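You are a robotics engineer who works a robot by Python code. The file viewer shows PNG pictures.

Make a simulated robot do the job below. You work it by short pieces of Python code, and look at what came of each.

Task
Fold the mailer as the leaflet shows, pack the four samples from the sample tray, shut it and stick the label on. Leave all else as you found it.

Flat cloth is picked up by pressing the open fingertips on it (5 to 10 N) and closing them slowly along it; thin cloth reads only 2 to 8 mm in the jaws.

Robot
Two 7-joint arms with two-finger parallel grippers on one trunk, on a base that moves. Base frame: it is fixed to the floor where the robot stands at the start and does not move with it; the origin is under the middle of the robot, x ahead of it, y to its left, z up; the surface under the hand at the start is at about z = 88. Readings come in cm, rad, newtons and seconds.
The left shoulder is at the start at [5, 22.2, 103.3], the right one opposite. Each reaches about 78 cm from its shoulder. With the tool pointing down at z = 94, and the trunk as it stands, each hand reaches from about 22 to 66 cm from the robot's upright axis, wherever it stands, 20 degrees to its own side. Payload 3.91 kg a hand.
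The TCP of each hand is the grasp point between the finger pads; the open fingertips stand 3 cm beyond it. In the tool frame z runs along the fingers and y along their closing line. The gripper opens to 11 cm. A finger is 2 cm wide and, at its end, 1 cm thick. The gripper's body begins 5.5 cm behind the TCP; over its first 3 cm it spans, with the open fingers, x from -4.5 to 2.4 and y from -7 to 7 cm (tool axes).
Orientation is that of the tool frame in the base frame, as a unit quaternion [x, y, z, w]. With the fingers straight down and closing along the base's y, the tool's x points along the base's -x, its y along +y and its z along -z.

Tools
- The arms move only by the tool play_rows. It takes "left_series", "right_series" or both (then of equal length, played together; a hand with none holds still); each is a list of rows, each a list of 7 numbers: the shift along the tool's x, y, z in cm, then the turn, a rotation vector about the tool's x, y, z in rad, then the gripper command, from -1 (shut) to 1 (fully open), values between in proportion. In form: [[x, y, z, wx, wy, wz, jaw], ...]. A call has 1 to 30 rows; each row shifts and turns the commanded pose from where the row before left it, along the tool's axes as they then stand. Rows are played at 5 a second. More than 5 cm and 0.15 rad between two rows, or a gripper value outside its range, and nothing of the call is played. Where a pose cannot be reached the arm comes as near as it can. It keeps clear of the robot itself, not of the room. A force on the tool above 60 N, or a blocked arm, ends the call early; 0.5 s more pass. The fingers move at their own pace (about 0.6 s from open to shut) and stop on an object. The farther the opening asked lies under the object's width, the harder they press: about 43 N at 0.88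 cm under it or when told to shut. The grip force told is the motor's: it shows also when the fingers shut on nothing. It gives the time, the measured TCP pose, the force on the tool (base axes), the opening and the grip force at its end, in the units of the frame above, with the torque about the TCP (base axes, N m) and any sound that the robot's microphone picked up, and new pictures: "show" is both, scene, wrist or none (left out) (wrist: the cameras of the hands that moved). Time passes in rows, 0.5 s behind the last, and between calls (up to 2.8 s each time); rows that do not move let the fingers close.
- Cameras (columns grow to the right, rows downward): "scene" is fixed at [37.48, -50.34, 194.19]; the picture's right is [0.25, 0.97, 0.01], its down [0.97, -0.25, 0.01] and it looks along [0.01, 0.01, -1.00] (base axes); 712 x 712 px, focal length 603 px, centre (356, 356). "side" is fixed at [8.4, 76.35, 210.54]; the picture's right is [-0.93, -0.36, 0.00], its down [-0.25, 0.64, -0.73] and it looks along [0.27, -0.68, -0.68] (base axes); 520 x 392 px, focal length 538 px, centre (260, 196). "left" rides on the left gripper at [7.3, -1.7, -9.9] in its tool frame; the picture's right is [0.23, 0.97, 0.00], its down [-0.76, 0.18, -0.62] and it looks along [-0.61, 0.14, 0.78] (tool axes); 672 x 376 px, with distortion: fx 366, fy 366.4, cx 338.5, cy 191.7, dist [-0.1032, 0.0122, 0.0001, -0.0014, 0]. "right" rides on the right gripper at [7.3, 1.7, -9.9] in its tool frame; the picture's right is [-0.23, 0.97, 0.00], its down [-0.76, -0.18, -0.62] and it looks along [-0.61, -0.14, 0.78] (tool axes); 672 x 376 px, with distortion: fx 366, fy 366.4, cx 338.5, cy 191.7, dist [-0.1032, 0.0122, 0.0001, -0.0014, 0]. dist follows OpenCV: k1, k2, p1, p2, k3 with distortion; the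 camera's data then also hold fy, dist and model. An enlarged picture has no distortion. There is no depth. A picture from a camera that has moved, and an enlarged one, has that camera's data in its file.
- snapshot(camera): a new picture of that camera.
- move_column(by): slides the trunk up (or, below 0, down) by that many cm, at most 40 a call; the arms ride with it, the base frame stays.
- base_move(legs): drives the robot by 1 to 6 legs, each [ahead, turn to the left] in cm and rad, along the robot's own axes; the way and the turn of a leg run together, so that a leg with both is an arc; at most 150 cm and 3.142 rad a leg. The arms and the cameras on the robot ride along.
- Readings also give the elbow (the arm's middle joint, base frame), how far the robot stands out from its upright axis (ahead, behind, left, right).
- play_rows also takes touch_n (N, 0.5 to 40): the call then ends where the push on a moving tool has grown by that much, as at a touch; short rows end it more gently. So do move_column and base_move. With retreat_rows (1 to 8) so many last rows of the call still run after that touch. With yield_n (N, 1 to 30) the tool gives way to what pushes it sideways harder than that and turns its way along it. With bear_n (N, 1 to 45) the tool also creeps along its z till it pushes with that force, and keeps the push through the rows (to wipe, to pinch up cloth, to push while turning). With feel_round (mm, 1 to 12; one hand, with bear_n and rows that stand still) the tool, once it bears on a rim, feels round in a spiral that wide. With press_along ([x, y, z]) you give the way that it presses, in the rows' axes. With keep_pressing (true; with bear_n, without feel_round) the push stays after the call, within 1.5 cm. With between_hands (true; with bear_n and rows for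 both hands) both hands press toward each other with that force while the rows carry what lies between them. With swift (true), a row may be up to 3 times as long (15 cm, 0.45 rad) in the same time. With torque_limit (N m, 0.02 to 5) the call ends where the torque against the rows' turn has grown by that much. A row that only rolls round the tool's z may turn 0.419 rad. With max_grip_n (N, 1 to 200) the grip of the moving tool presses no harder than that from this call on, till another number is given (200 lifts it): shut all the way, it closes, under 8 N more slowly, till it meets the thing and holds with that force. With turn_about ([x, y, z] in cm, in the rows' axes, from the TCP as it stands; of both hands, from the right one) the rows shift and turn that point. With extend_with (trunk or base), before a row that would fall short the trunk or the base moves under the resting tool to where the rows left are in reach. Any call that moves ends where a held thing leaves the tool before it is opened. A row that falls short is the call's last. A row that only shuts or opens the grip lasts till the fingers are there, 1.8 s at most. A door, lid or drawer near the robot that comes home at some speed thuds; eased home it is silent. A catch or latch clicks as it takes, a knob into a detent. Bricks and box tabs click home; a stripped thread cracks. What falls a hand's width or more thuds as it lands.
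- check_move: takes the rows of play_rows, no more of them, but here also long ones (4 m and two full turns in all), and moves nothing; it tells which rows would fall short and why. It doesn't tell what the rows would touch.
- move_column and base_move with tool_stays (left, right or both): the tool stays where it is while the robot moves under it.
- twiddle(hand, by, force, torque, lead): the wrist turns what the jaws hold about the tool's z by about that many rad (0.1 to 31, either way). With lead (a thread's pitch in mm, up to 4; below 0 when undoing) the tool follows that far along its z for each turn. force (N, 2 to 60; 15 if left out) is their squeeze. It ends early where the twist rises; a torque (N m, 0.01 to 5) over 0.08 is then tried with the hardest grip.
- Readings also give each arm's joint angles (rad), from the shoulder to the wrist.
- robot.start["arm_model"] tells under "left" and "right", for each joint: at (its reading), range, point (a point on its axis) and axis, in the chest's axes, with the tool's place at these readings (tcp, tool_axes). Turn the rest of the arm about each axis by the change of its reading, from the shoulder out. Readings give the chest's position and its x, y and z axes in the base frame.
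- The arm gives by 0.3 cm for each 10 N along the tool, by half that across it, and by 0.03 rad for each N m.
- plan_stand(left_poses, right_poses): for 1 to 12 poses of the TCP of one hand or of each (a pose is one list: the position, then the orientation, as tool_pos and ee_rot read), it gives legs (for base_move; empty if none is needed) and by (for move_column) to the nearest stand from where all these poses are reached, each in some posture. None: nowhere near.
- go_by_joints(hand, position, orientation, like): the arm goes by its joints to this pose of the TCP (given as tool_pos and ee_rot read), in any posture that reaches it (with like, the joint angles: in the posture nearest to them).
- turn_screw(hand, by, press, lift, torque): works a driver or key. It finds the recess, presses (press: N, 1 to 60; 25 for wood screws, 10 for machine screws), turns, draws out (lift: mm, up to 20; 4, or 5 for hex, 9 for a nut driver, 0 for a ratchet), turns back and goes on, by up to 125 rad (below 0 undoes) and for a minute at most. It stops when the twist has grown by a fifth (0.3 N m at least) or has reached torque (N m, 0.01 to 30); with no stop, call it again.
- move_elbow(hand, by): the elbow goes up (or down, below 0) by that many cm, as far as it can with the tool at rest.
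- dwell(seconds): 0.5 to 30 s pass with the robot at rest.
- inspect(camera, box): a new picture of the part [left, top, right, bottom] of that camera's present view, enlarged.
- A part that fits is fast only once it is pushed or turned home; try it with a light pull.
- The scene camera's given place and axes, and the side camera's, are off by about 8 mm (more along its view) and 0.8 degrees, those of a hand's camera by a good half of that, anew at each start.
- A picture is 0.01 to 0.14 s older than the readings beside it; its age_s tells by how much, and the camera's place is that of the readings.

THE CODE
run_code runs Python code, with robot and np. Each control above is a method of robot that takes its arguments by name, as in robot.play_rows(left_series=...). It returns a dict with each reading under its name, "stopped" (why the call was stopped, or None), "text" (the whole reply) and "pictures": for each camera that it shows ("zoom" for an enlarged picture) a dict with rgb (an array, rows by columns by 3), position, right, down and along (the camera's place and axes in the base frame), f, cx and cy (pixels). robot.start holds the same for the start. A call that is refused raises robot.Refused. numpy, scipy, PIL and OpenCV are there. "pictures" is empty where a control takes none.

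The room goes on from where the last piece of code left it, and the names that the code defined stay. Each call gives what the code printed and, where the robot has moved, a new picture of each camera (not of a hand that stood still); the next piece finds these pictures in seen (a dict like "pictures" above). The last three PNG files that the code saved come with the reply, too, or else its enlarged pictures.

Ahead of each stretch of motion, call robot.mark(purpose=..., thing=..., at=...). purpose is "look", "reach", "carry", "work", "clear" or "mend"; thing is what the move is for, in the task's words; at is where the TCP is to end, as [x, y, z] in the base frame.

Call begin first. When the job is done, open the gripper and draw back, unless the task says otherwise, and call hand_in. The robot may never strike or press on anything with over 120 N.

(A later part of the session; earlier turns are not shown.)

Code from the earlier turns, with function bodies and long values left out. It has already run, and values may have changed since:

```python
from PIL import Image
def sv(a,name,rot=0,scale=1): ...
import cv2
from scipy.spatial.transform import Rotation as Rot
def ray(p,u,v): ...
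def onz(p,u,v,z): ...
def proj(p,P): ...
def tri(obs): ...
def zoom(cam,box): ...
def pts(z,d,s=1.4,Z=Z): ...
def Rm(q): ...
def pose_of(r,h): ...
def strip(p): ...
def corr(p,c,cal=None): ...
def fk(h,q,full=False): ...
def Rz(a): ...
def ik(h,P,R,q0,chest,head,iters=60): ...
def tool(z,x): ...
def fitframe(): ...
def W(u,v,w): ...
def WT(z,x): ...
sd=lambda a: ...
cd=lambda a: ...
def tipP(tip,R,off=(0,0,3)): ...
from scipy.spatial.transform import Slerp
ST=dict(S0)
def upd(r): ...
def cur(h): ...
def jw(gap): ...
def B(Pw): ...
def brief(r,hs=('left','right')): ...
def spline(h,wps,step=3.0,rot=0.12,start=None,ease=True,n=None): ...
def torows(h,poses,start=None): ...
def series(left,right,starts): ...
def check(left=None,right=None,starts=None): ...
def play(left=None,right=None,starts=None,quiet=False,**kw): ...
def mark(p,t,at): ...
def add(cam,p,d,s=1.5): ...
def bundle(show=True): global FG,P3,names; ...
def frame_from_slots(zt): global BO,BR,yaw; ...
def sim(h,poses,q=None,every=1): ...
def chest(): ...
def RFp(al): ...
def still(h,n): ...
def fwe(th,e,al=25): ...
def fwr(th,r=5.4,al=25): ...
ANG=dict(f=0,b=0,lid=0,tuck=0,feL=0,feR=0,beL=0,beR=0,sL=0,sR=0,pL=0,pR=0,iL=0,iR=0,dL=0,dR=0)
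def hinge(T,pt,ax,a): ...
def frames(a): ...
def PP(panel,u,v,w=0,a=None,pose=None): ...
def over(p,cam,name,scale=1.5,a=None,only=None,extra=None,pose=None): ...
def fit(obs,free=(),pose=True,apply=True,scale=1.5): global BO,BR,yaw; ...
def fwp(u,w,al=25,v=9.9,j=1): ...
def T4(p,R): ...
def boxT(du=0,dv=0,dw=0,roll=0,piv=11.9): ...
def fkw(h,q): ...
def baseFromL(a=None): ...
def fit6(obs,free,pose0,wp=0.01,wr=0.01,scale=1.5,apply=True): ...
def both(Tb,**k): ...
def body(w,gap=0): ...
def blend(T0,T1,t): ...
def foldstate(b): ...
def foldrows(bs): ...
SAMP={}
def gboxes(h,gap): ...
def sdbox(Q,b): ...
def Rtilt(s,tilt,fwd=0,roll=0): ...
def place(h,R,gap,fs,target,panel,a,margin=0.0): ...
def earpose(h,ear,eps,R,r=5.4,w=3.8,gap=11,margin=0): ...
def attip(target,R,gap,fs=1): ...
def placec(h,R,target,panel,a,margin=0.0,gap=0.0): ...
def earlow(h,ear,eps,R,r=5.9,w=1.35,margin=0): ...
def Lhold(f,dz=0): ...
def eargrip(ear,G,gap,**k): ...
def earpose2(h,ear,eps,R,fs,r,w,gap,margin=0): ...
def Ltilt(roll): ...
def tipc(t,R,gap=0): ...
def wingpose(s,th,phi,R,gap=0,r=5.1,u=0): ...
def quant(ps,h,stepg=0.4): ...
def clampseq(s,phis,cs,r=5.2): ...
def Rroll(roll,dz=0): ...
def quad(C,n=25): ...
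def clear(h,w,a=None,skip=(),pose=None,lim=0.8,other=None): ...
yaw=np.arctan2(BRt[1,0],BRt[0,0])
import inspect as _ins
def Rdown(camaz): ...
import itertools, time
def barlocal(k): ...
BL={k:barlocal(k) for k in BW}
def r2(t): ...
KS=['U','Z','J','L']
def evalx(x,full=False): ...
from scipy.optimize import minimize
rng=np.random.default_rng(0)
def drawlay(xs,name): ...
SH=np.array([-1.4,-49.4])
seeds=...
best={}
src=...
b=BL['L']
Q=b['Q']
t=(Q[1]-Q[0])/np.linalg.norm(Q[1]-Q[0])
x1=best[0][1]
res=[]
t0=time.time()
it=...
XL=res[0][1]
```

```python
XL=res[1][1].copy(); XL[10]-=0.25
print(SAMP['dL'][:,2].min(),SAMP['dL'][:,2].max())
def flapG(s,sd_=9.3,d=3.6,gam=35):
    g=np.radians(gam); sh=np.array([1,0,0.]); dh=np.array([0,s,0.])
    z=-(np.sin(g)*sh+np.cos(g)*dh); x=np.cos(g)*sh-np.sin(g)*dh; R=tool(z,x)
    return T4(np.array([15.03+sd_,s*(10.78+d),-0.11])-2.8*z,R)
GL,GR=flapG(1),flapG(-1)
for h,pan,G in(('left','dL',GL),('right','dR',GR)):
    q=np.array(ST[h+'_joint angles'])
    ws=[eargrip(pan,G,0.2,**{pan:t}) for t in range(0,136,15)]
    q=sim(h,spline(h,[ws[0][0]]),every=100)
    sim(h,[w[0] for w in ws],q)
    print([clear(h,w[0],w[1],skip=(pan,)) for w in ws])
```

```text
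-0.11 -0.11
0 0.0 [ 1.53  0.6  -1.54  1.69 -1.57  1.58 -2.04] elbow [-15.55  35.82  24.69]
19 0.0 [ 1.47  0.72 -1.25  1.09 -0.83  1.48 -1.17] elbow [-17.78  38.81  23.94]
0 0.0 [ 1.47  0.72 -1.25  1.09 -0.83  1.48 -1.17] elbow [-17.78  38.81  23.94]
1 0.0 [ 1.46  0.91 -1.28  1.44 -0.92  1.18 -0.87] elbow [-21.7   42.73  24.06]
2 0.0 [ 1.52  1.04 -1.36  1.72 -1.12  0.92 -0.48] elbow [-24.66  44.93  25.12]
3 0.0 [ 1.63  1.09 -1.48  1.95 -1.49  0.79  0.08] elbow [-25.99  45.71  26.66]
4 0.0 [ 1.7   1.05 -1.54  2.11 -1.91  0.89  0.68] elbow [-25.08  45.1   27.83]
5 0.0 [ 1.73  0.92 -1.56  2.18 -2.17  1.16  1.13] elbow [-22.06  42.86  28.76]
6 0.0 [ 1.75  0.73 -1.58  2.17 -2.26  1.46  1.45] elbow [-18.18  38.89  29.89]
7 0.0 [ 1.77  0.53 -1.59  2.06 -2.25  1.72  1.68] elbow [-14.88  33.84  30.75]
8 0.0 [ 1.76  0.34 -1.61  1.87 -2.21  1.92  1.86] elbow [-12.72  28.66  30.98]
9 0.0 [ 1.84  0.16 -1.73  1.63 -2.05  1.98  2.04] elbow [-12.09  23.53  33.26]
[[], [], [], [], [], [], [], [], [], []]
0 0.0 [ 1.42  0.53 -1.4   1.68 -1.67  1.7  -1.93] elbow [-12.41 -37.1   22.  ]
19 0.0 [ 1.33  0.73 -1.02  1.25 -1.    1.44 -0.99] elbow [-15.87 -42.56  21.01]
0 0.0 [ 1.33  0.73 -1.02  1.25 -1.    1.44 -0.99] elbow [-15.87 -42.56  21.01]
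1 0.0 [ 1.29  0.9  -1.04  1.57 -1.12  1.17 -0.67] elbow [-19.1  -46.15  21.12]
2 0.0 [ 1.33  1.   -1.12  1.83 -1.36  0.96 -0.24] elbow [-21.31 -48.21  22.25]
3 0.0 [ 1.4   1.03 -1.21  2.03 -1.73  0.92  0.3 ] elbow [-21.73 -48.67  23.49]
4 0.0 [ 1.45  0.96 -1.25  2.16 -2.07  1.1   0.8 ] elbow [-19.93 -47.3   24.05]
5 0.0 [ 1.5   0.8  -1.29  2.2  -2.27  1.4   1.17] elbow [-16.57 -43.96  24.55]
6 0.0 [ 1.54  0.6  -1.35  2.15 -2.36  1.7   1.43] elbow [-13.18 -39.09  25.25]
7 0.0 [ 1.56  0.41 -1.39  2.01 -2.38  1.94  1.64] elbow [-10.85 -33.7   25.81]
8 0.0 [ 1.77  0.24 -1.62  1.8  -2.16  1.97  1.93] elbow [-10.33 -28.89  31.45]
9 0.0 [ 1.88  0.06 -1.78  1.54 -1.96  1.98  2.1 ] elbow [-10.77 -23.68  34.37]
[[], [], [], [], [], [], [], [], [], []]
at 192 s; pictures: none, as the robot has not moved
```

```python
ZT=88.5
GR_={'Z':(BL['Z']['cand'][0][:2],BL['Z']['cand'][0][2],10),
     'L':(BL['L']['Q'][0]+np.array([4.3,0]),0.0,-8),
     'U':(BL['U']['Q'][0]+np.array([5.5,0]),np.pi,0),
     'J':(barlocal('J')['cand'][5][:2],barlocal('J')['cand'][5][2],0)}
def barpose(k,com,th,floor,gap,up=0.0):
    g,a,tl=GR_[k]; g=com+r2(th)@g; a=a+th; xh=np.array([np.cos(a),np.sin(a),0]); t=np.radians(tl)
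    z=np.array([0,0,-1.])*np.cos(t)-xh*np.sin(t); R=tool(z,xh)
    dl=(0.5-0.08-abs(np.sin(t)))/np.cos(t)
    return (np.r_[g,floor+0.5+up]-(2.8-dl)*z,R,jw(gap))
def pickpose(k,gap,up=0): return barpose(k,BL[k]['com'],BL[k]['th'],ZT,gap,up)
def putpose(k,gap,up=0,du=0,dv=0):
    i=KS.index(k); return barpose(k,W(XL[3*i]+du,XL[3*i+1]+dv,0)[:2],XL[3*i+2]+yaw,88.5,gap,up)
for k in 'ZLUJ':
    p=pickpose(k,3); t=putpose(k,1.6); print(k,p[0],B(t[0]),clear('right',t,skip=('base',),lim=1.2))
    q=sim('right',spline('right',[p]),every=100); sim('right',spline('right',[t],start=p[:2]),q,every=100)
gl=eargrip('dL',GL,3.0)[0]; preL=(gl[0]-5.5*gl[1][:,2],gl[1],jw(3.0))
def slerpR(A,B_,t): return Slerp([0,1],Rot.from_matrix([A,B_]))([t]).as_matrix()[0]
pl,Rl=cur('left'); pr,Rr=cur('right')
PL=spline('left',[(W(0,11.5,11.2),Rl,jw(2.6)),(W(1.5,19,17),slerpR(Rl,preL[1],0.4),jw(3)),(W(6,24,20.5),slerpR(Rl,preL[1],0.85),jw(3)),preL],step=4,rot=0.13)
pz=pickpose('Z',3.0,3.0)
PR=spline('right',[(W(0.1,-11.7,11.2),Rr,jw(2.6)),(W(-1,-22,14),slerpR(Rr,pz[1],0.25),jw(3)),(pz[0]+np.array([0,6,5]),slerpR(Rr,pz[1],0.85),jw(3)),pz],step=4,rot=0.13)
print(len(PL),len(PR))
for i,w in enumerate(PL): 
    c_=clear('left',w,lim=1.2)
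    if c_: print('L',i,c_)
for i,w in enumerate(PR): 
    c_=clear('right',w,lim=1.2)
    if c_: print('R',i,c_)
check(left=PL,right=PR)
```

```text
Z [ 30.2  -80.03  91.51] [3.76 2.01 3.01] [('lid', 'bump', 0.41), ('table', 0.3)]
0 0.0 [ 1.42  0.56 -1.41  1.72 -1.7   1.7  -1.9 ] elbow [-12.78 -37.85  21.96]
20 0.0 [ 1.29  1.4  -1.38  1.62 -1.76  1.59 -0.95] elbow [-31.64 -53.44  24.09]
0 0.0 [ 1.29  1.39 -1.38  1.65 -1.77  1.6  -0.95] elbow [-31.34 -53.35  24.01]
23 0.0 [ 1.42  0.09 -1.5   1.34 -1.9   1.57 -1.69] elbow [ -9.75 -24.39  21.37]
L [  24.31 -100.14   91.49] [0.38 0.31 2.99] [('table', 0.3)]
0 0.0 [ 1.42  0.55 -1.42  1.72 -1.69  1.7  -2.  ] elbow [-12.74 -37.79  22.03]
10 0.11 [ 1.91  1.06 -2.04  1.99 -1.62  1.42 -2.98] elbow [-22.47 -47.77  34.14]
11 0.187 [ 2.29  0.96 -2.55  2.06 -1.58  1.17 -2.98] elbow [-23.9  -49.44  31.83]
12 0.232 [ 2.24  0.92 -2.55  2.14 -1.68  1.12 -2.98] elbow [-22.68 -47.13  36.03]
13 0.315 [ 2.21  0.95 -2.55  2.19 -1.79  1.15 -2.98] elbow [-22.93 -47.69  35.19]
14 0.402 [ 2.18  0.97 -2.55  2.23 -1.9   1.18 -2.98] elbow [-22.92 -48.    34.39]
15 0.495 [ 2.14  0.91 -2.55  2.22 -1.94  1.18 -2.98] elbow [-24.13 -49.32  32.78]
16 0.601 [ 2.11  0.83 -2.55  2.19 -1.95  1.18 -2.98] elbow [-25.84 -50.7   31.09]
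17 0.696 [ 2.08  0.85 -2.55  2.23 -2.04  1.22 -2.98] elbow [-25.72 -50.81  30.26]
18 0.79 [ 2.03  0.86 -2.55  2.26 -2.14  1.27 -2.98] elbow [-25.29 -50.71  29.49]
19 0.881 [ 1.99  0.84 -2.55  2.28 -2.2   1.31 -2.98] elbow [-24.44 -50.29  29.1 ]
20 0.975 [ 1.95  0.84 -2.55  2.32 -2.26  1.37 -2.98] elbow [-23.76 -49.96  28.42]
21 1.065 [ 1.91  0.8  -2.55  2.33 -2.27  1.42 -2.98] elbow [-22.67 -49.29  28.21]
22 1.144 [ 1.84  0.85 -2.55  2.49 -2.39  1.58 -2.98] elbow [-18.39 -45.59  29.51]
23 1.233 [ 1.81  0.81 -2.55  2.49 -2.39  1.62 -2.98] elbow [-17.47 -44.8   28.51]
24 1.323 [ 1.85  0.75 -2.55  2.49 -2.26  1.61 -2.98] elbow [-17.34 -44.86  25.71]
25 1.406 [ 1.81  0.71 -2.55  2.49 -2.27  1.65 -2.98] elbow [-16.62 -44.02  24.67]
26 1.485 [ 1.76  0.68 -2.55  2.49 -2.27  1.7  -2.98] elbow [-16.01 -43.2   23.56]
27 1.56 [ 1.71  0.64 -2.55  2.49 -2.27  1.75 -2.98] elbow [-15.54 -42.41  22.31]
28 1.63 [ 1.66  0.61 -2.55  2.49 -2.27  1.8  -2.98] elbow [-15.22 -41.65  20.94]
29 1.694 [ 1.61  0.58 -2.55  2.49 -2.26  1.84 -2.98] elbow [-15.04 -40.97  19.6 ]
30 1.754 [ 1.57  0.55 -2.55  2.49 -2.25  1.88 -2.98] elbow [-14.99 -40.4   18.4 ]
31 1.809 [ 1.53  0.52 -2.55  2.49 -2.24  1.91 -2.98] elbow [-15.06 -39.93  17.26]
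32 1.858 [ 1.49  0.5  -2.55  2.49 -2.22  1.95 -2.98] elbow [-15.22 -39.56  16.2 ]
0 1.842 [ 1.49  0.46 -2.55  2.49 -2.2   1.94 -2.98] elbow [-14.71 -38.64  16.1 ]
1 1.824 [ 1.5   0.41 -2.55  2.49 -2.17  1.92 -2.98] elbow [-14.16 -37.52  15.96]
2 1.8 [ 1.51  0.34 -2.55  2.49 -2.12  1.91 -2.98] elbow [-13.49 -36.27  16.13]
3 1.777 [ 1.53  0.28 -2.55  2.49 -2.08  1.89 -2.98] elbow [-12.9  -34.8   16.07]
4 1.749 [ 1.55  0.19 -2.55  2.49 -2.02  1.87 -2.98] elbow [-12.21 -33.16  16.41]
5 1.717 [ 1.6   0.08 -2.55  2.49 -1.94  1.82 -2.98] elbow [-11.35 -30.73  17.06]
6 1.682 [ 1.69 -0.04 -2.55  2.49 -1.91  1.69 -2.98] elbow [-10.32 -26.7   18.73]
7 1.652 [ 1.7  -0.11 -2.55  2.49 -1.89  1.69 -2.98] elbow [ -9.91 -25.01  20.38]
8 1.607 [ 2.18 -0.38 -2.55  2.49 -2.01  1.01 -2.98] elbow [-13.93 -11.71  34.59]
9 1.454 [ 2.95 -0.38 -2.55  2.49 -2.84 -0.25 -2.98] elbow [-32.77 -12.31  51.99]
10 1.379 [ 2.95 -0.38 -2.55  2.49 -2.84 -0.23 -2.98] elbow [-32.77 -12.31  51.99]
11 1.306 [ 2.95 -0.38 -2.55  2.49 -2.84 -0.21 -2.98] elbow [-32.77 -12.31  51.99]
12 1.238 [ 2.95 -0.38 -2.55  2.49 -2.84 -0.19 -2.98] elbow [-32.77 -12.31  51.99]
13 1.174 [ 2.95 -0.38 -2.55  2.49 -2.84 -0.16 -2.98] elbow [-32.77 -12.31  51.99]
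14 1.118 [ 2.95 -0.38 -2.55  2.49 -2.84 -0.14 -2.98] elbow [-32.77 -12.31  51.99]
15 1.071 [ 2.95 -0.38 -2.55  2.49 -2.84 -0.12 -2.98] elbow [-32.77 -12.31  51.99]
16 1.039 [ 2.95 -0.38 -2.55  2.49 -2.84 -0.18 -2.98] elbow [-32.77 -12.31  51.99]
17 1.01 [ 2.95 -0.38 -2.55  2.49 -2.84 -0.12 -2.98] elbow [-32.77 -12.31  51.99]
18 0.995 [ 2.95 -0.38 -2.55  2.49 -2.84 -0.07 -2.98] elbow [-32.77 -12.31  51.99]
19 1.009 [ 2.95 -0.38 -2.55  2.49 -2.84  0.12 -2.98] elbow [-32.77 -12.31  51.99]
20 1.007 [ 2.95 -0.38 -2.55  2.49 -2.84  0.03 -2.98] elbow [-31.43 -12.27  51.61]
21 1.025 [ 2.95 -0.38 -2.55  2.46 -2.84 -0.05 -2.98] elbow [-30.44 -12.23  51.27]
22 1.049 [ 2.89 -0.38 -2.55  2.39 -2.84 -0.06 -2.98] elbow [-31.16 -12.26  51.52]
23 1.077 [ 2.87 -0.38 -2.55  2.31 -2.84 -0.13 -2.98] elbow [-30.78 -12.25  51.39]
24 1.107 [ 2.85 -0.38 -2.55  2.23 -2.84 -0.2  -2.98] elbow [-30.31 -12.23  51.22]
25 1.139 [ 2.83 -0.38 -2.55  2.16 -2.84 -0.28 -2.98] elbow [-29.8  -12.21  51.03]
26 1.171 [ 2.81 -0.38 -2.55  2.09 -2.84 -0.35 -2.98] elbow [-29.27 -12.2   50.82]
27 1.202 [ 2.79 -0.38 -2.55  2.02 -2.84 -0.41 -2.98] elbow [-28.73 -12.18  50.59]
28 1.232 [ 2.77 -0.38 -2.55  1.95 -2.84 -0.47 -2.98] elbow [-28.18 -12.16  50.34]
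29 1.26 [ 2.75 -0.38 -2.55  1.89 -2.84 -0.53 -2.98] elbow [-27.65 -12.15  50.09]
30 1.285 [ 2.73 -0.38 -2.55  1.84 -2.84 -0.58 -2.98] elbow [-27.15 -12.13  49.83]
31 1.308 [ 2.71 -0.38 -2.55  1.79 -2.84 -0.62 -2.98] elbow [-26.69 -12.12  49.59]
U [ 32.42 -70.95  91.38] [-3.44 -4.25  2.88] [('f', 'body', 0.94), ('table', 0.3)]
0 0.0 [ 1.42  0.57 -1.41  1.73 -1.69  1.69 -1.94] elbow [-12.91 -38.11  21.94]
13 0.0 [ 1.3   1.35 -1.37  1.77 -1.64  1.51 -2.35] elbow [-30.07 -52.95  23.67]
0 0.0 [ 1.3   1.33 -1.37  1.79 -1.65  1.52 -2.26] elbow [-29.6  -52.78  23.55]
16 0.0 [ 1.33  0.34 -1.41  1.71 -1.78  1.68 -0.18] elbow [-11.09 -31.94  19.13]
J [ 35.63 -92.22  91.38] [-3.53  6.78  2.88] [('sL', 'body', 0.81), ('pL', 'body', 0.78), ('iL', 'body', 0.81), ('table', 0.3)]
0 0.0 [ 1.42  0.56 -1.41  1.72 -1.69  1.69 -1.92] elbow [-12.84 -37.97  21.96]
22 0.0 [ 1.37  1.09 -1.33  0.66 -1.68  1.54 -1.81] elbow [-23.29 -49.69  23.02]
0 0.0 [ 1.35  1.13 -1.32  0.77 -1.67  1.54 -1.77] elbow [-24.28 -50.29  22.99]
30 0.0 [ 1.4  -0.01 -1.48  1.38 -1.76  1.63 -1.71] elbow [-10.05 -21.3   20.64]
21 22
L 0 [('feL', 'tip+', 0.91), ('beL', 'tip+', 0.92), ('sL', 'tip+', 0.74), ('pL', 'tip+', 0.77), ('iL', 'tip-', 0.92)]
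L 1 [('sL', 'tip+', 0.77), ('pL', 'tip+', 0.8), ('iL', 'tip-', 0.91)]
R 0 [('sR', 'tip-', 0.87), ('pR', 'tip+', 0.84), ('iR', 'tip+', 0.74)]
R 1 [('sR', 'tip-', 0.98), ('pR', 'tip+', 0.73), ('iR', 'tip+', 0.69)]
22 rows; every row is in reach
at 192 s; pictures: scene, side
```

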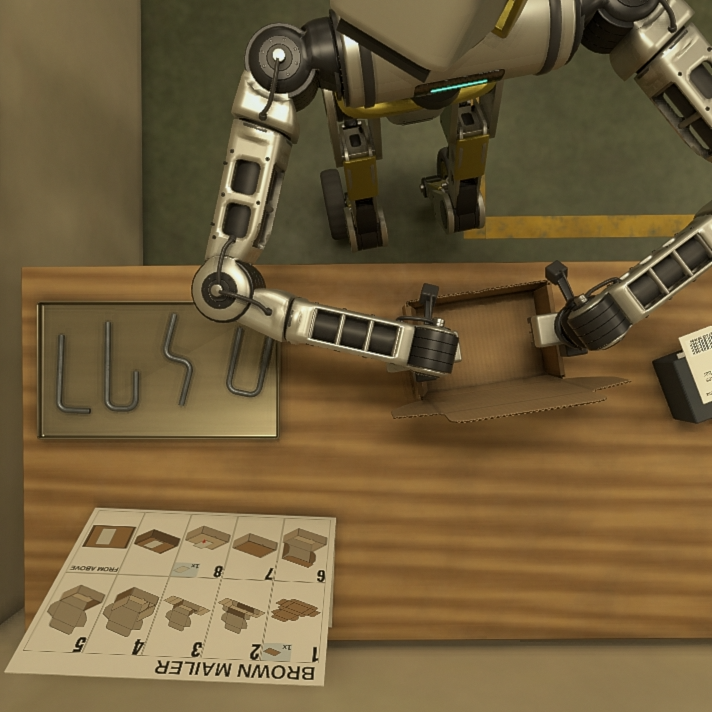

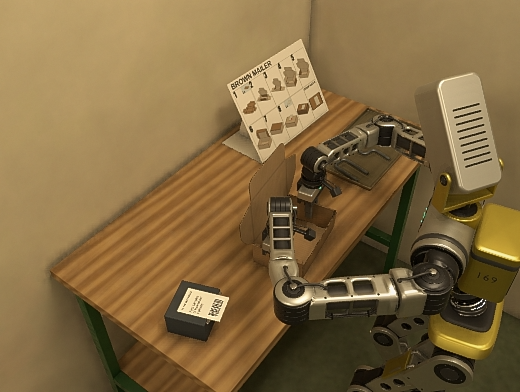

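```python
mark('reach','Z-shaped sample in the tray',pickpose('Z',3)[0])
r=play(left=quant(PL,'left'),right=quant(PR,'right'),show='both')
pw=r['pictures']['right']
def drawbars(p,cam,name,ks='ZLUJ',scale=1.5,poses=None):
    im=cv2.resize(np.ascontiguousarray(p['rgb']).astype(np.uint8),None,fx=scale,fy=scale,interpolation=cv2.INTER_CUBIC); c=corr(p,cam)
    for k in ks:
        com,th,z=(poses or {}).get(k,(BL[k]['com'],BL[k]['th'],ZT+0.5))
        P=BL[k]['pts']@r2(th).T+com; P=np.c_[P,np.full(len(P),z)]; rel=P-c['position']; zz=rel@c['along']; ok=(zz>1)&(np.linalg.norm(rel,axis=1)<1.8*zz)
        if ok.any():
            for q in proj(c,P[ok])*scale: cv2.circle(im,(int(round(q[0])),int(round(q[1]))),2,(0,255,255),-1)
    Image.fromarray(im).save(name)
drawbars(pw,'right','a.png')
zb=zoom('scene',[380,240,640,440]); sv(zb['rgb'],'b.png',0,1.5)
```

```text
t 197.2 stopped: None
  left tcp [ 51.9   -9.07 109.97] tip(box) [ 9.09 18.87 19.76] z [-0.06 -0.82 -0.57] F(box) [ 0.11 -0.09  1.1 ] gap 3.04 gf 0.1 q [ 1.59  0.73 -1.29  0.92 -0.78  1.64 -1.22]
  right tcp [ 30.29 -80.17  94.4 ] tip(box) [ -4.59 -52.21   2.95] z [-0.06 -0.17 -0.98] F(box) [ 0.02 -0.2   0.5 ] gap 3.03 gf 0.1 q [ 1.52  1.41 -1.52  1.62 -1.72  1.67 -0.96]
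  > left joints allow a turn about the tool's z of: [1.745, -4.538]
  > right joints allow a turn about the tool's z of: [3.84, -1.92]
at 197 s; pictures: scene, right, left, side, a.png, b.png
```

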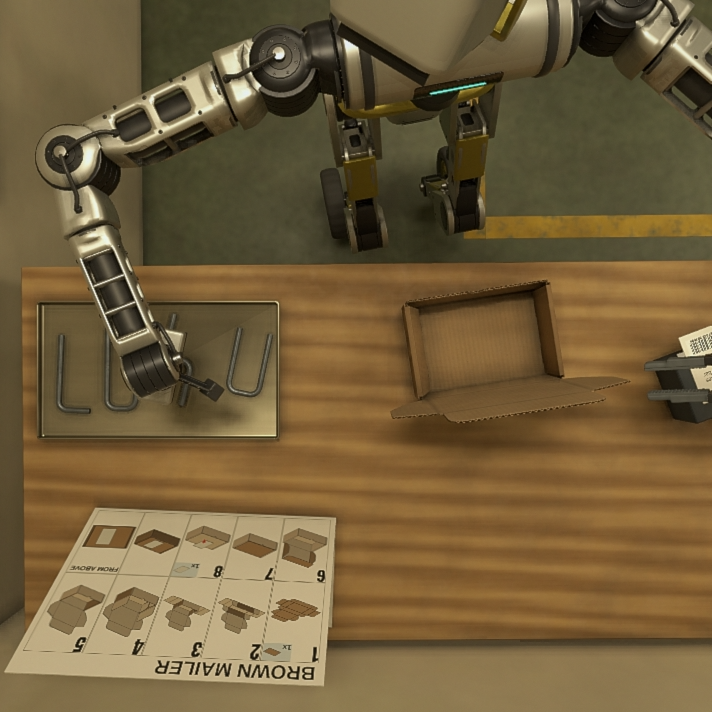

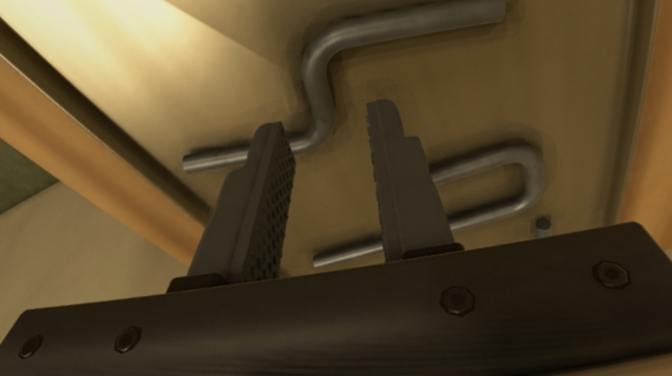

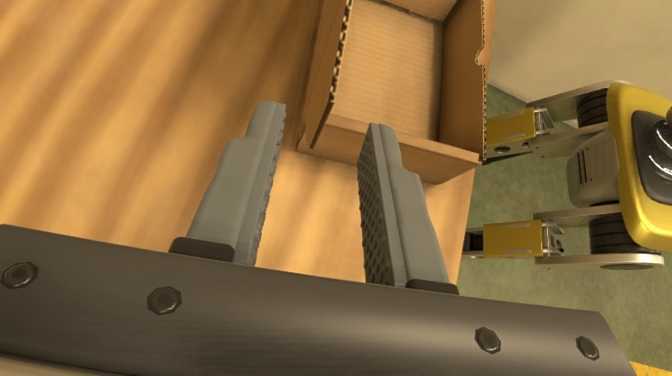

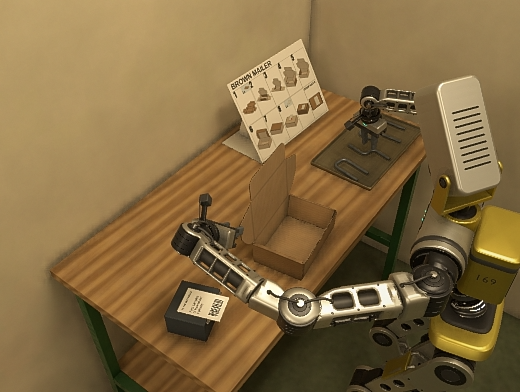

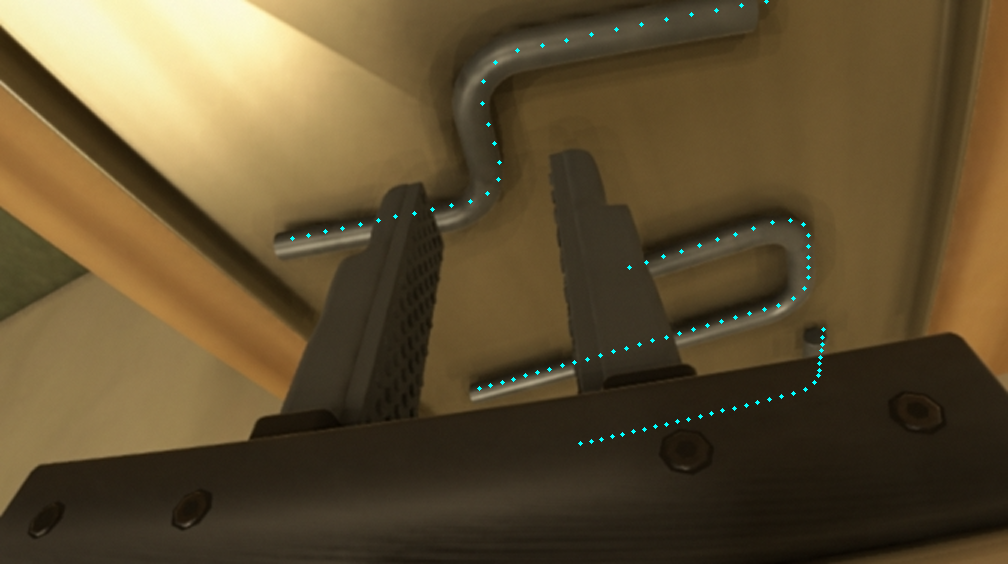

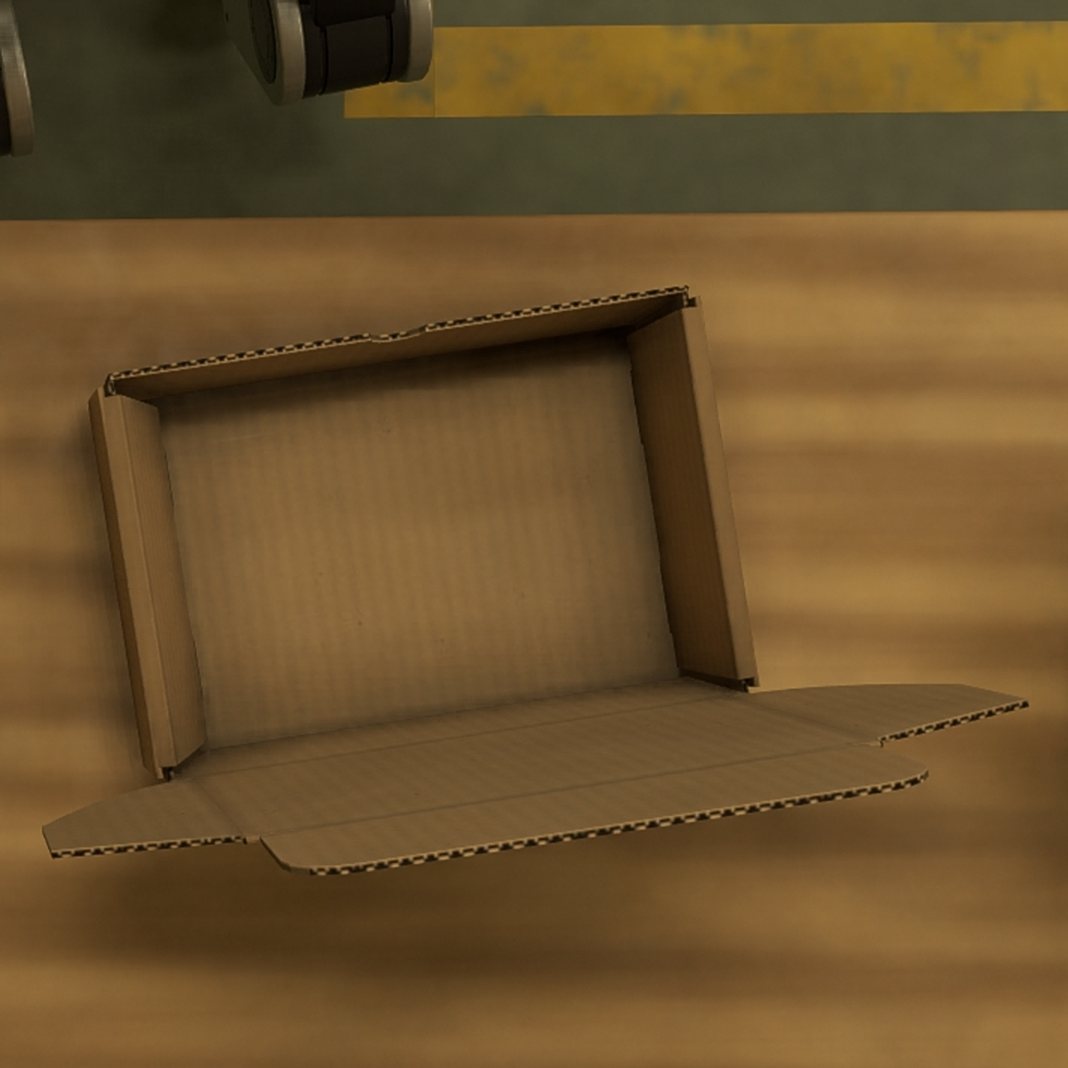

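```python
fit([('scene',zb,'f',-14.96,11.6,689,289),('scene',zb,'f',-14.96,-11.6,107,377),('scene',zb,'dL',27.02,17.08,1028,703),('scene',zb,'dR',27.02,-17.08,53,856),('scene',zb,'lid',29.97,10.5,879,744),('scene',zb,'lid',29.97,-10.5,251,839),('scene',zb,'b',15.03,11.6,753,685),('scene',zb,'b',15.03,-11.6,163,775)],free=('f','b','lid'))
c=corr(zb,'scene')
for q in [(160,412),(170,480),(200,700),(205,748),(628,336),(643,445),(670,632),(680,672)]: print(q,B(onz(c,q[0]/1.5,q[1]/1.5,88.5)))
for q in [(105,396),(122,394),(160,767),(175,764),(681,308),(700,305),(738,680),(757,677)]: print(q,B(onz(c,q[0]/1.5,q[1]/1.5,88.5+7.4)))
z1=zoom('scene',[385,290,505,410]); sv(z1['rgb'],'a.png',0,1.5)
z2=zoom('scene',[480,270,600,390]); sv(z2['rgb'],'b.png',0,1.5)
z3=zoom('left',[290,0,520,190]); sv(z3['rgb'],'c.png',0,1.5)
```

```text
shift [ 0.12 -0.17  0.11] {'f': 85.7, 'b': 89.7, 'lid': -4.9} res [-0.03 -0.04  0.05  0.04 -0.02  0.02  0.01 -0.09 -0.21  0.03  0.07  0.04 -0.1   0.01  0.27 -0.01]
(160, 412) [-6.99 -9.01  0.  ]
(170, 480) [-4.07 -9.04  0.  ]
(200, 700) [ 5.36 -9.21  0.  ]
(205, 748) [ 7.41 -9.31  0.  ]
(628, 336) [-7.13 11.08  0.  ]
(643, 445) [-2.46 11.    0.  ]
(670, 632) [ 5.55 10.92  0.  ]
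(680, 672) [ 7.29 11.08  0.  ]
(105, 396) [ -7.5  -11.85   7.4 ]
(122, 394) [ -7.47 -11.18   7.4 ]
(160, 767) [  7.32 -11.95   7.4 ]
(175, 764) [  7.29 -11.35   7.4 ]
(681, 308) [-7.44 11.11  7.4 ]
(700, 305) [-7.44 11.86  7.4 ]
(738, 680) [ 7.4  11.08  7.4 ]
(757, 677) [ 7.39 11.83  7.4 ]
at 197 s; pictures: a.png, b.png, c.png
```

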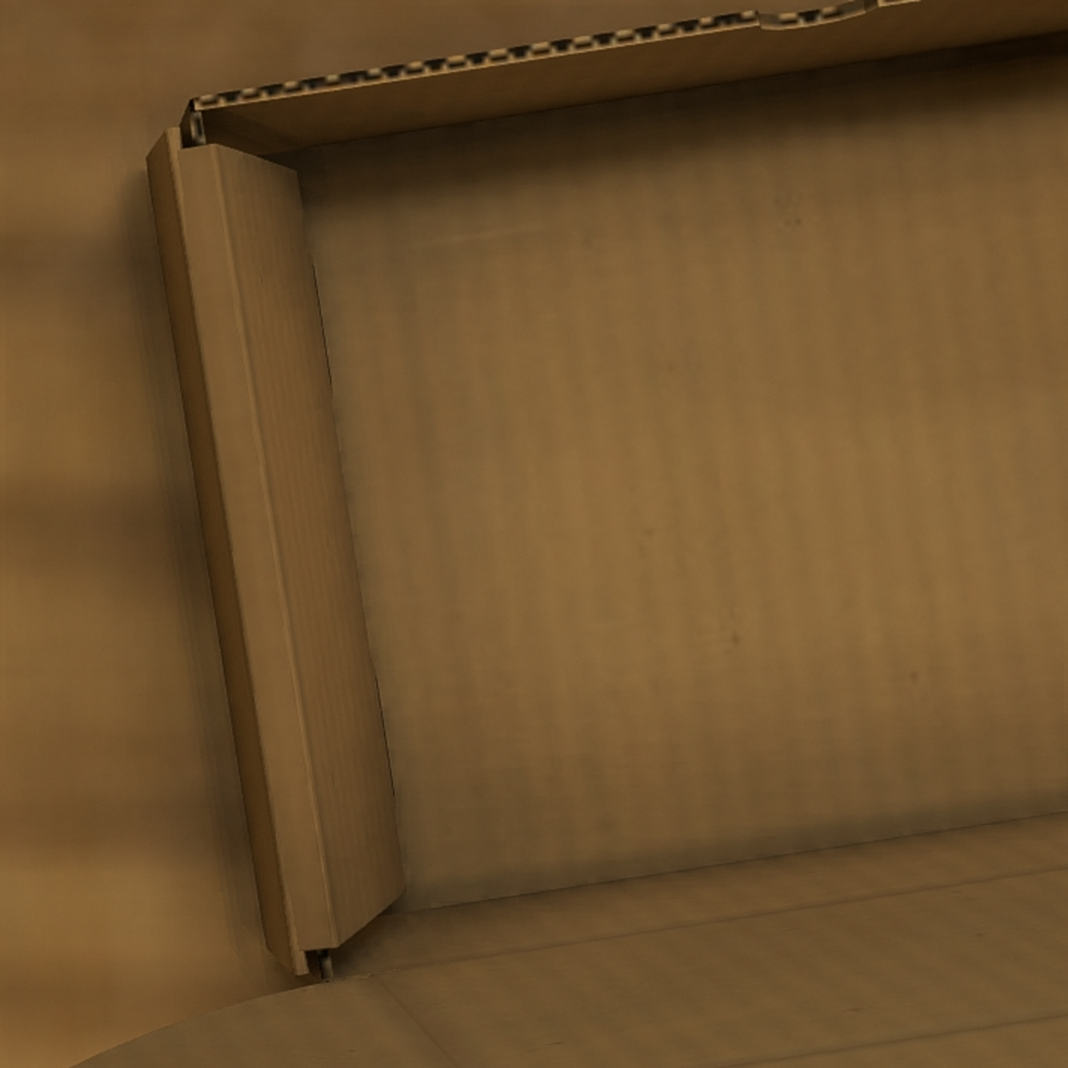

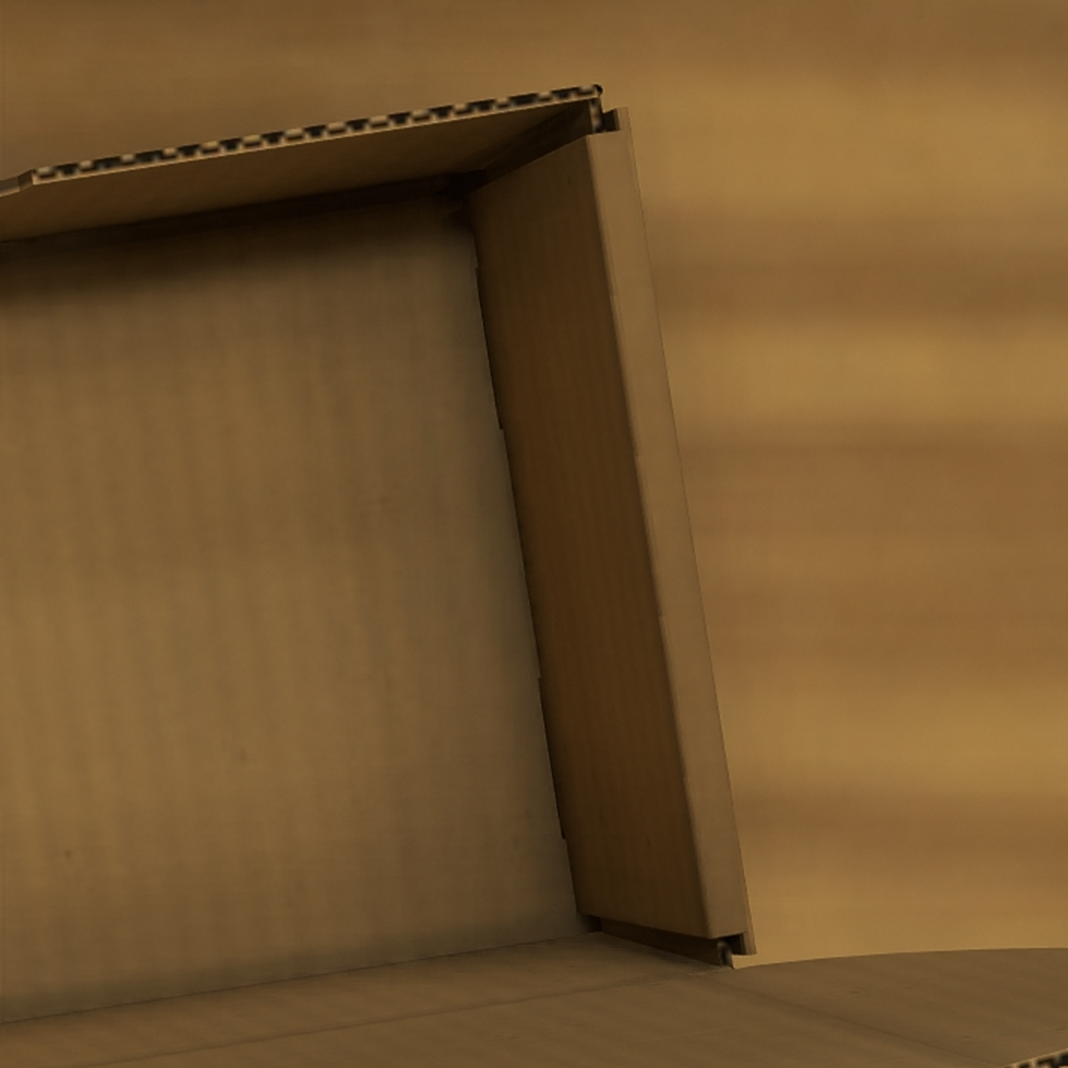

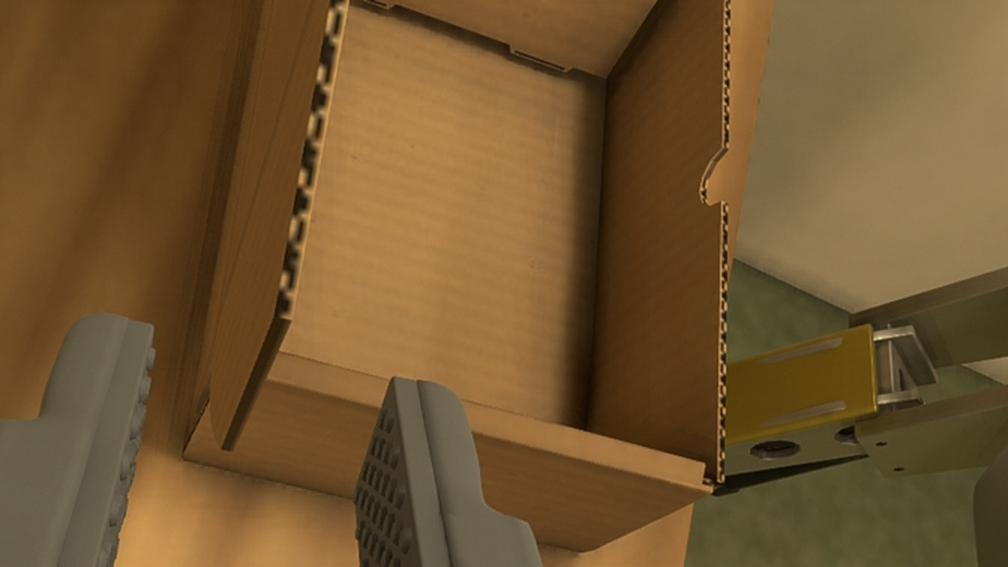

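```python
ANG.update(pR=90,iR=74)
R=Rtilt(-1,0); pr,Rr=cur('right')
mark('mend','right inner wall of the mailer, tabs into slots',W(0,-11.6,4.1))
PR=spline('right',[(pr+np.array([0,7,5]),slerpR(Rr,R,0.15),jw(3)),(W(-1,-20,13.5),slerpR(Rr,R,0.8),jw(4.2)),(W(0,-10.6,11.3),R,jw(4.2)),(W(0,-10.55,7.5),R,jw(4.2)),(W(0,-10.55,4.1),R,jw(4.2))],step=4,rot=0.13)
for i,w in enumerate(PR):
    c_=clear('right',w,lim=0.6)
    if c_: print('R',i,c_)
r=play(right=quant(PR,'right'))
z3=zoom('left',[290,0,520,130]); sv(z3['rgb'],'c.png',0,1.5)
```

```text
t 202.0 stopped: None
  right tcp [ 39.4  -39.56  92.86] tip(box) [  0.03 -10.19   1.36] z [ 0.  0. -1.] F(box) [-0.37 -0.34 -0.6 ] gap 3.85 gf 0.0 q [ 1.52  0.51 -1.55  1.68 -1.61  1.57 -1.94]
  > right joints allow a turn about the tool's z of: [4.887, -1.047]
at 202 s; pictures: scene, right, side, c.png
```

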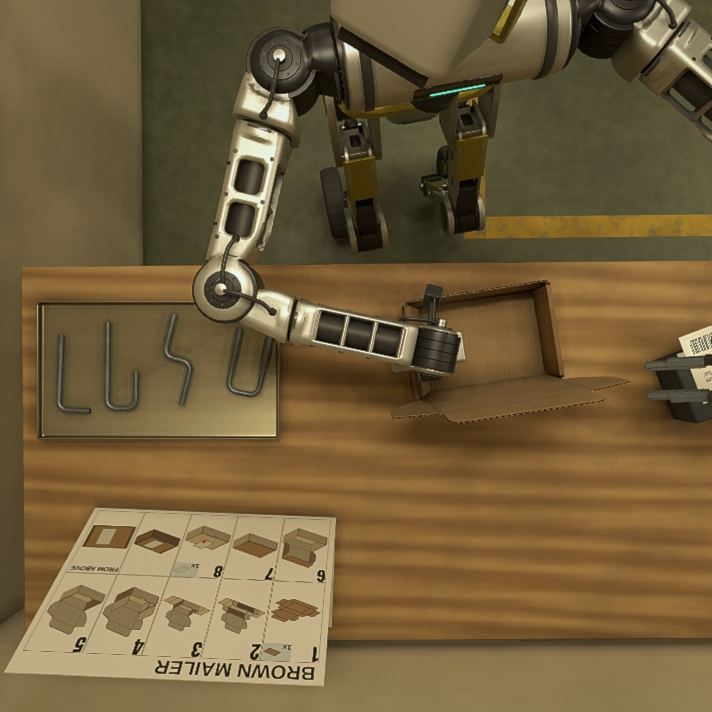

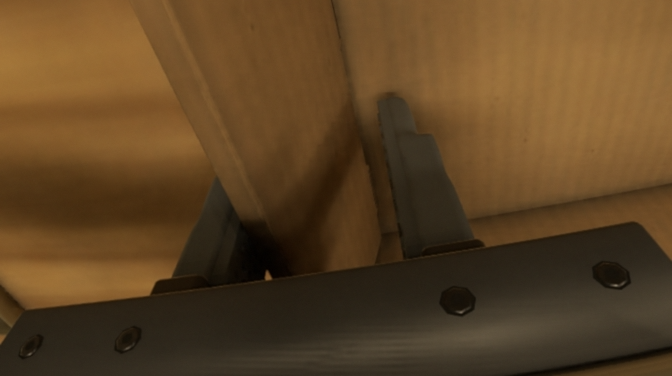

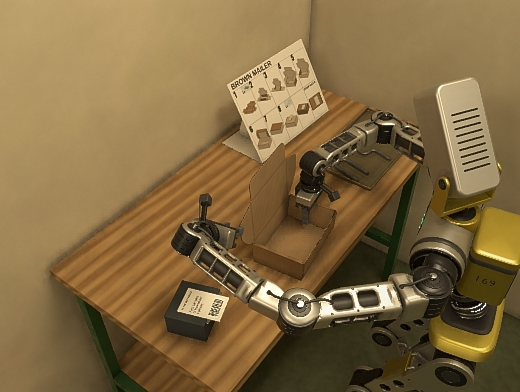

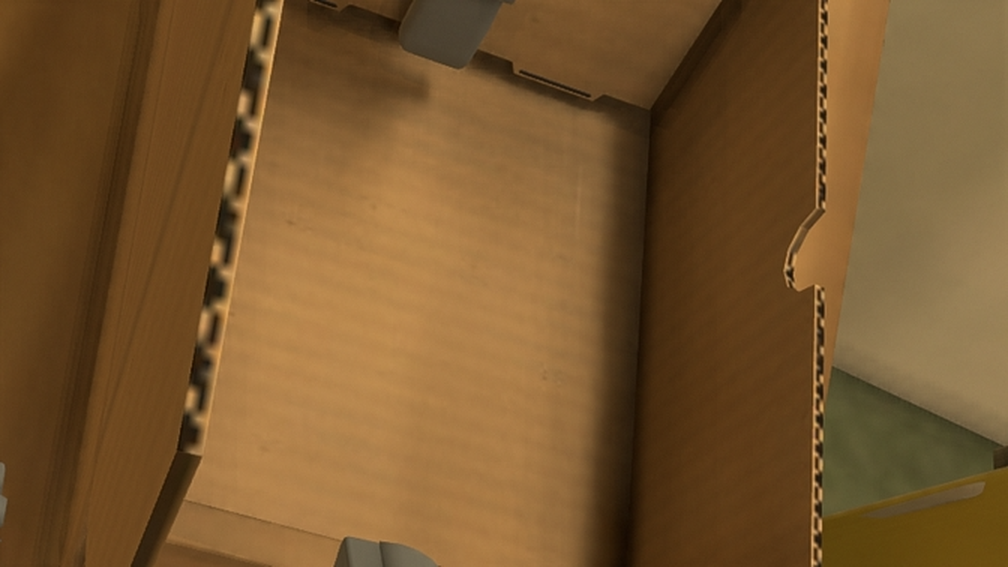

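```python
pr,Rr=cur('right'); w0=B(pr)[2]
seq=[(W(0,-12.08+g/2,w0),R,jw(g)) for g in (3.4,3.0,2.6,2.2,1.8,1.4,1.0)]+[(W(0,-11.62,w0),R,-1)]*3
r=play(right=seq,max_grip_n=20)
z3=zoom('left',[340,0,470,74]); sv(z3['rgb'],'c.png',0,1.5)
```

```text
t 204.4 stopped: None
  right tcp [ 39.21 -41.15  92.82] tip(box) [  0.01 -11.79   1.32] z [-0.  0. -1.] F(box) [-0.23 -0.63  0.5 ] gap 0.89 gf 29.3 q [ 1.52  0.56 -1.54  1.71 -1.61  1.58 -1.97]
  > right joints allow a turn about the tool's z of: [4.887, -1.047]
at 204 s; pictures: scene, right, side, c.png
```

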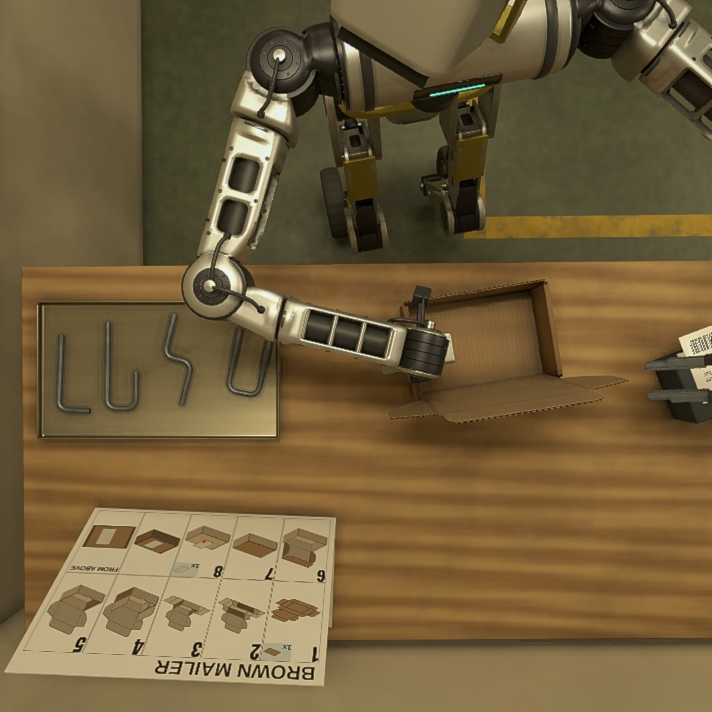

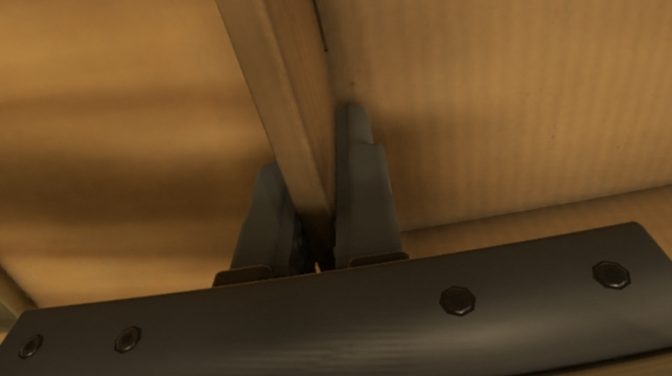

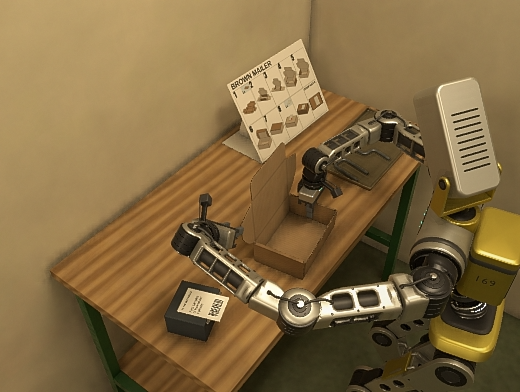

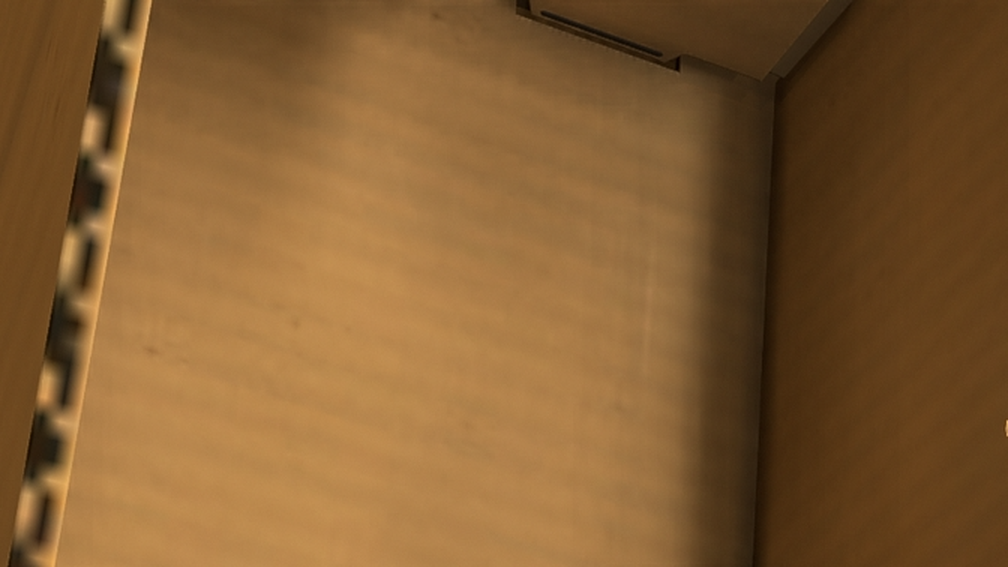

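```python
z3=zoom('left',[395,-12,465,27]); sv(z3['rgb'],'c.png',0,1.5)
z4=zoom('right',[270,0,370,56]); sv(z4['rgb'],'b.png',0,1.5)
print(B(z3['position']),z3['f'])
```

```text
Traceback (most recent call last):
  File "code95", line 1, in <module>
    z3=zoom('left',[395,-12,465,27]); sv(z3['rgb'],'c.png',0,1.5)
  File "code4", line 29, in zoom
    return robot.inspect(camera=cam,box=[int(b) for b in box])['pictures']['zoom']
           ~~~~~~~~~~~~~^^^^^^^^^^^^^^^^^^^^^^^^^^^^^^^^^^^^^^
Refused: -12 is not a number from 0 to 376
at 204 s; pictures: none, as the robot has not moved
```

```python
z3=zoom('left',[400,0,450,28]); sv(z3['rgb'],'c.png',0,1.5)
z4=zoom('right',[270,0,370,56]); sv(z4['rgb'],'b.png',0,1.5)
print(B(z3['position']),z3['f'])
```

```text
[11.97 25.16 32.92] 4340.0
at 204 s; pictures: c.png, b.png
```

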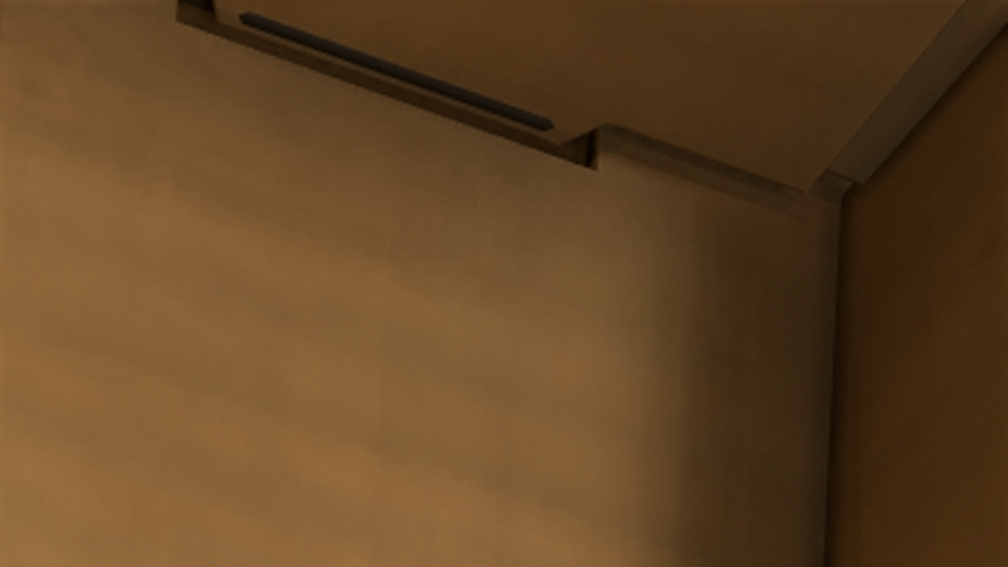

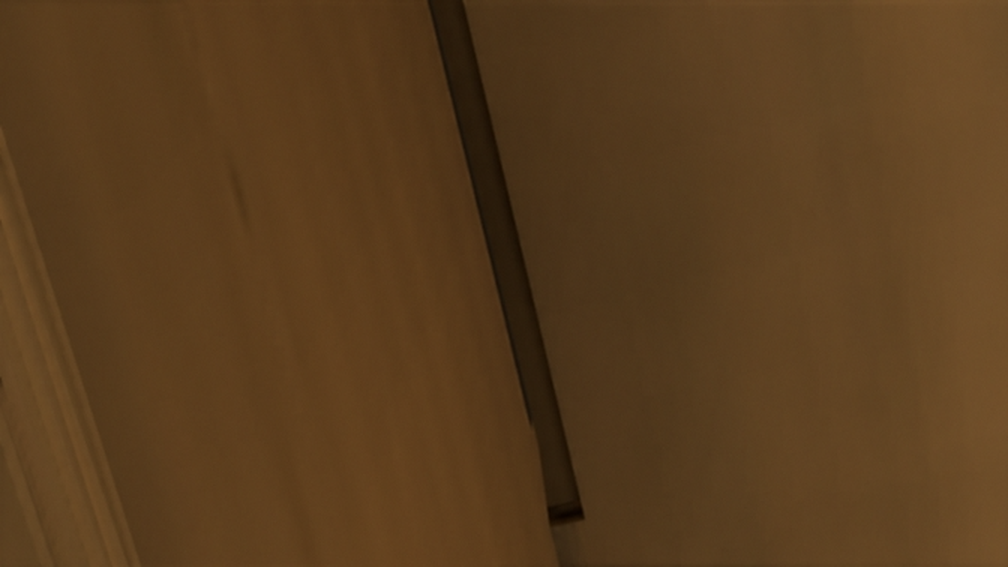

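```python
pr,Rr=cur('right')
r=play(right=[(pr-np.array([0,0,d]),Rr,-1) for d in (0,0.3,0.6,0.9,1.2,1.4)],max_grip_n=17)
z3=zoom('left',[400,0,450,28]); sv(z3['rgb'],'c.png',0,1.5)
```

```text
t 205.8 stopped: None
  right tcp [ 39.21 -41.12  92.82] tip(box) [  0.   -11.77   1.32] z [-0. -0. -1.] F(box) [-3.03 -4.55 27.6 ] gap 0.89 gf 29.3 q [ 1.52  0.55 -1.54  1.7  -1.61  1.58 -1.97]
  > right joints allow a turn about the tool's z of: [4.887, -1.047]
at 206 s; pictures: scene, side, c.png
```

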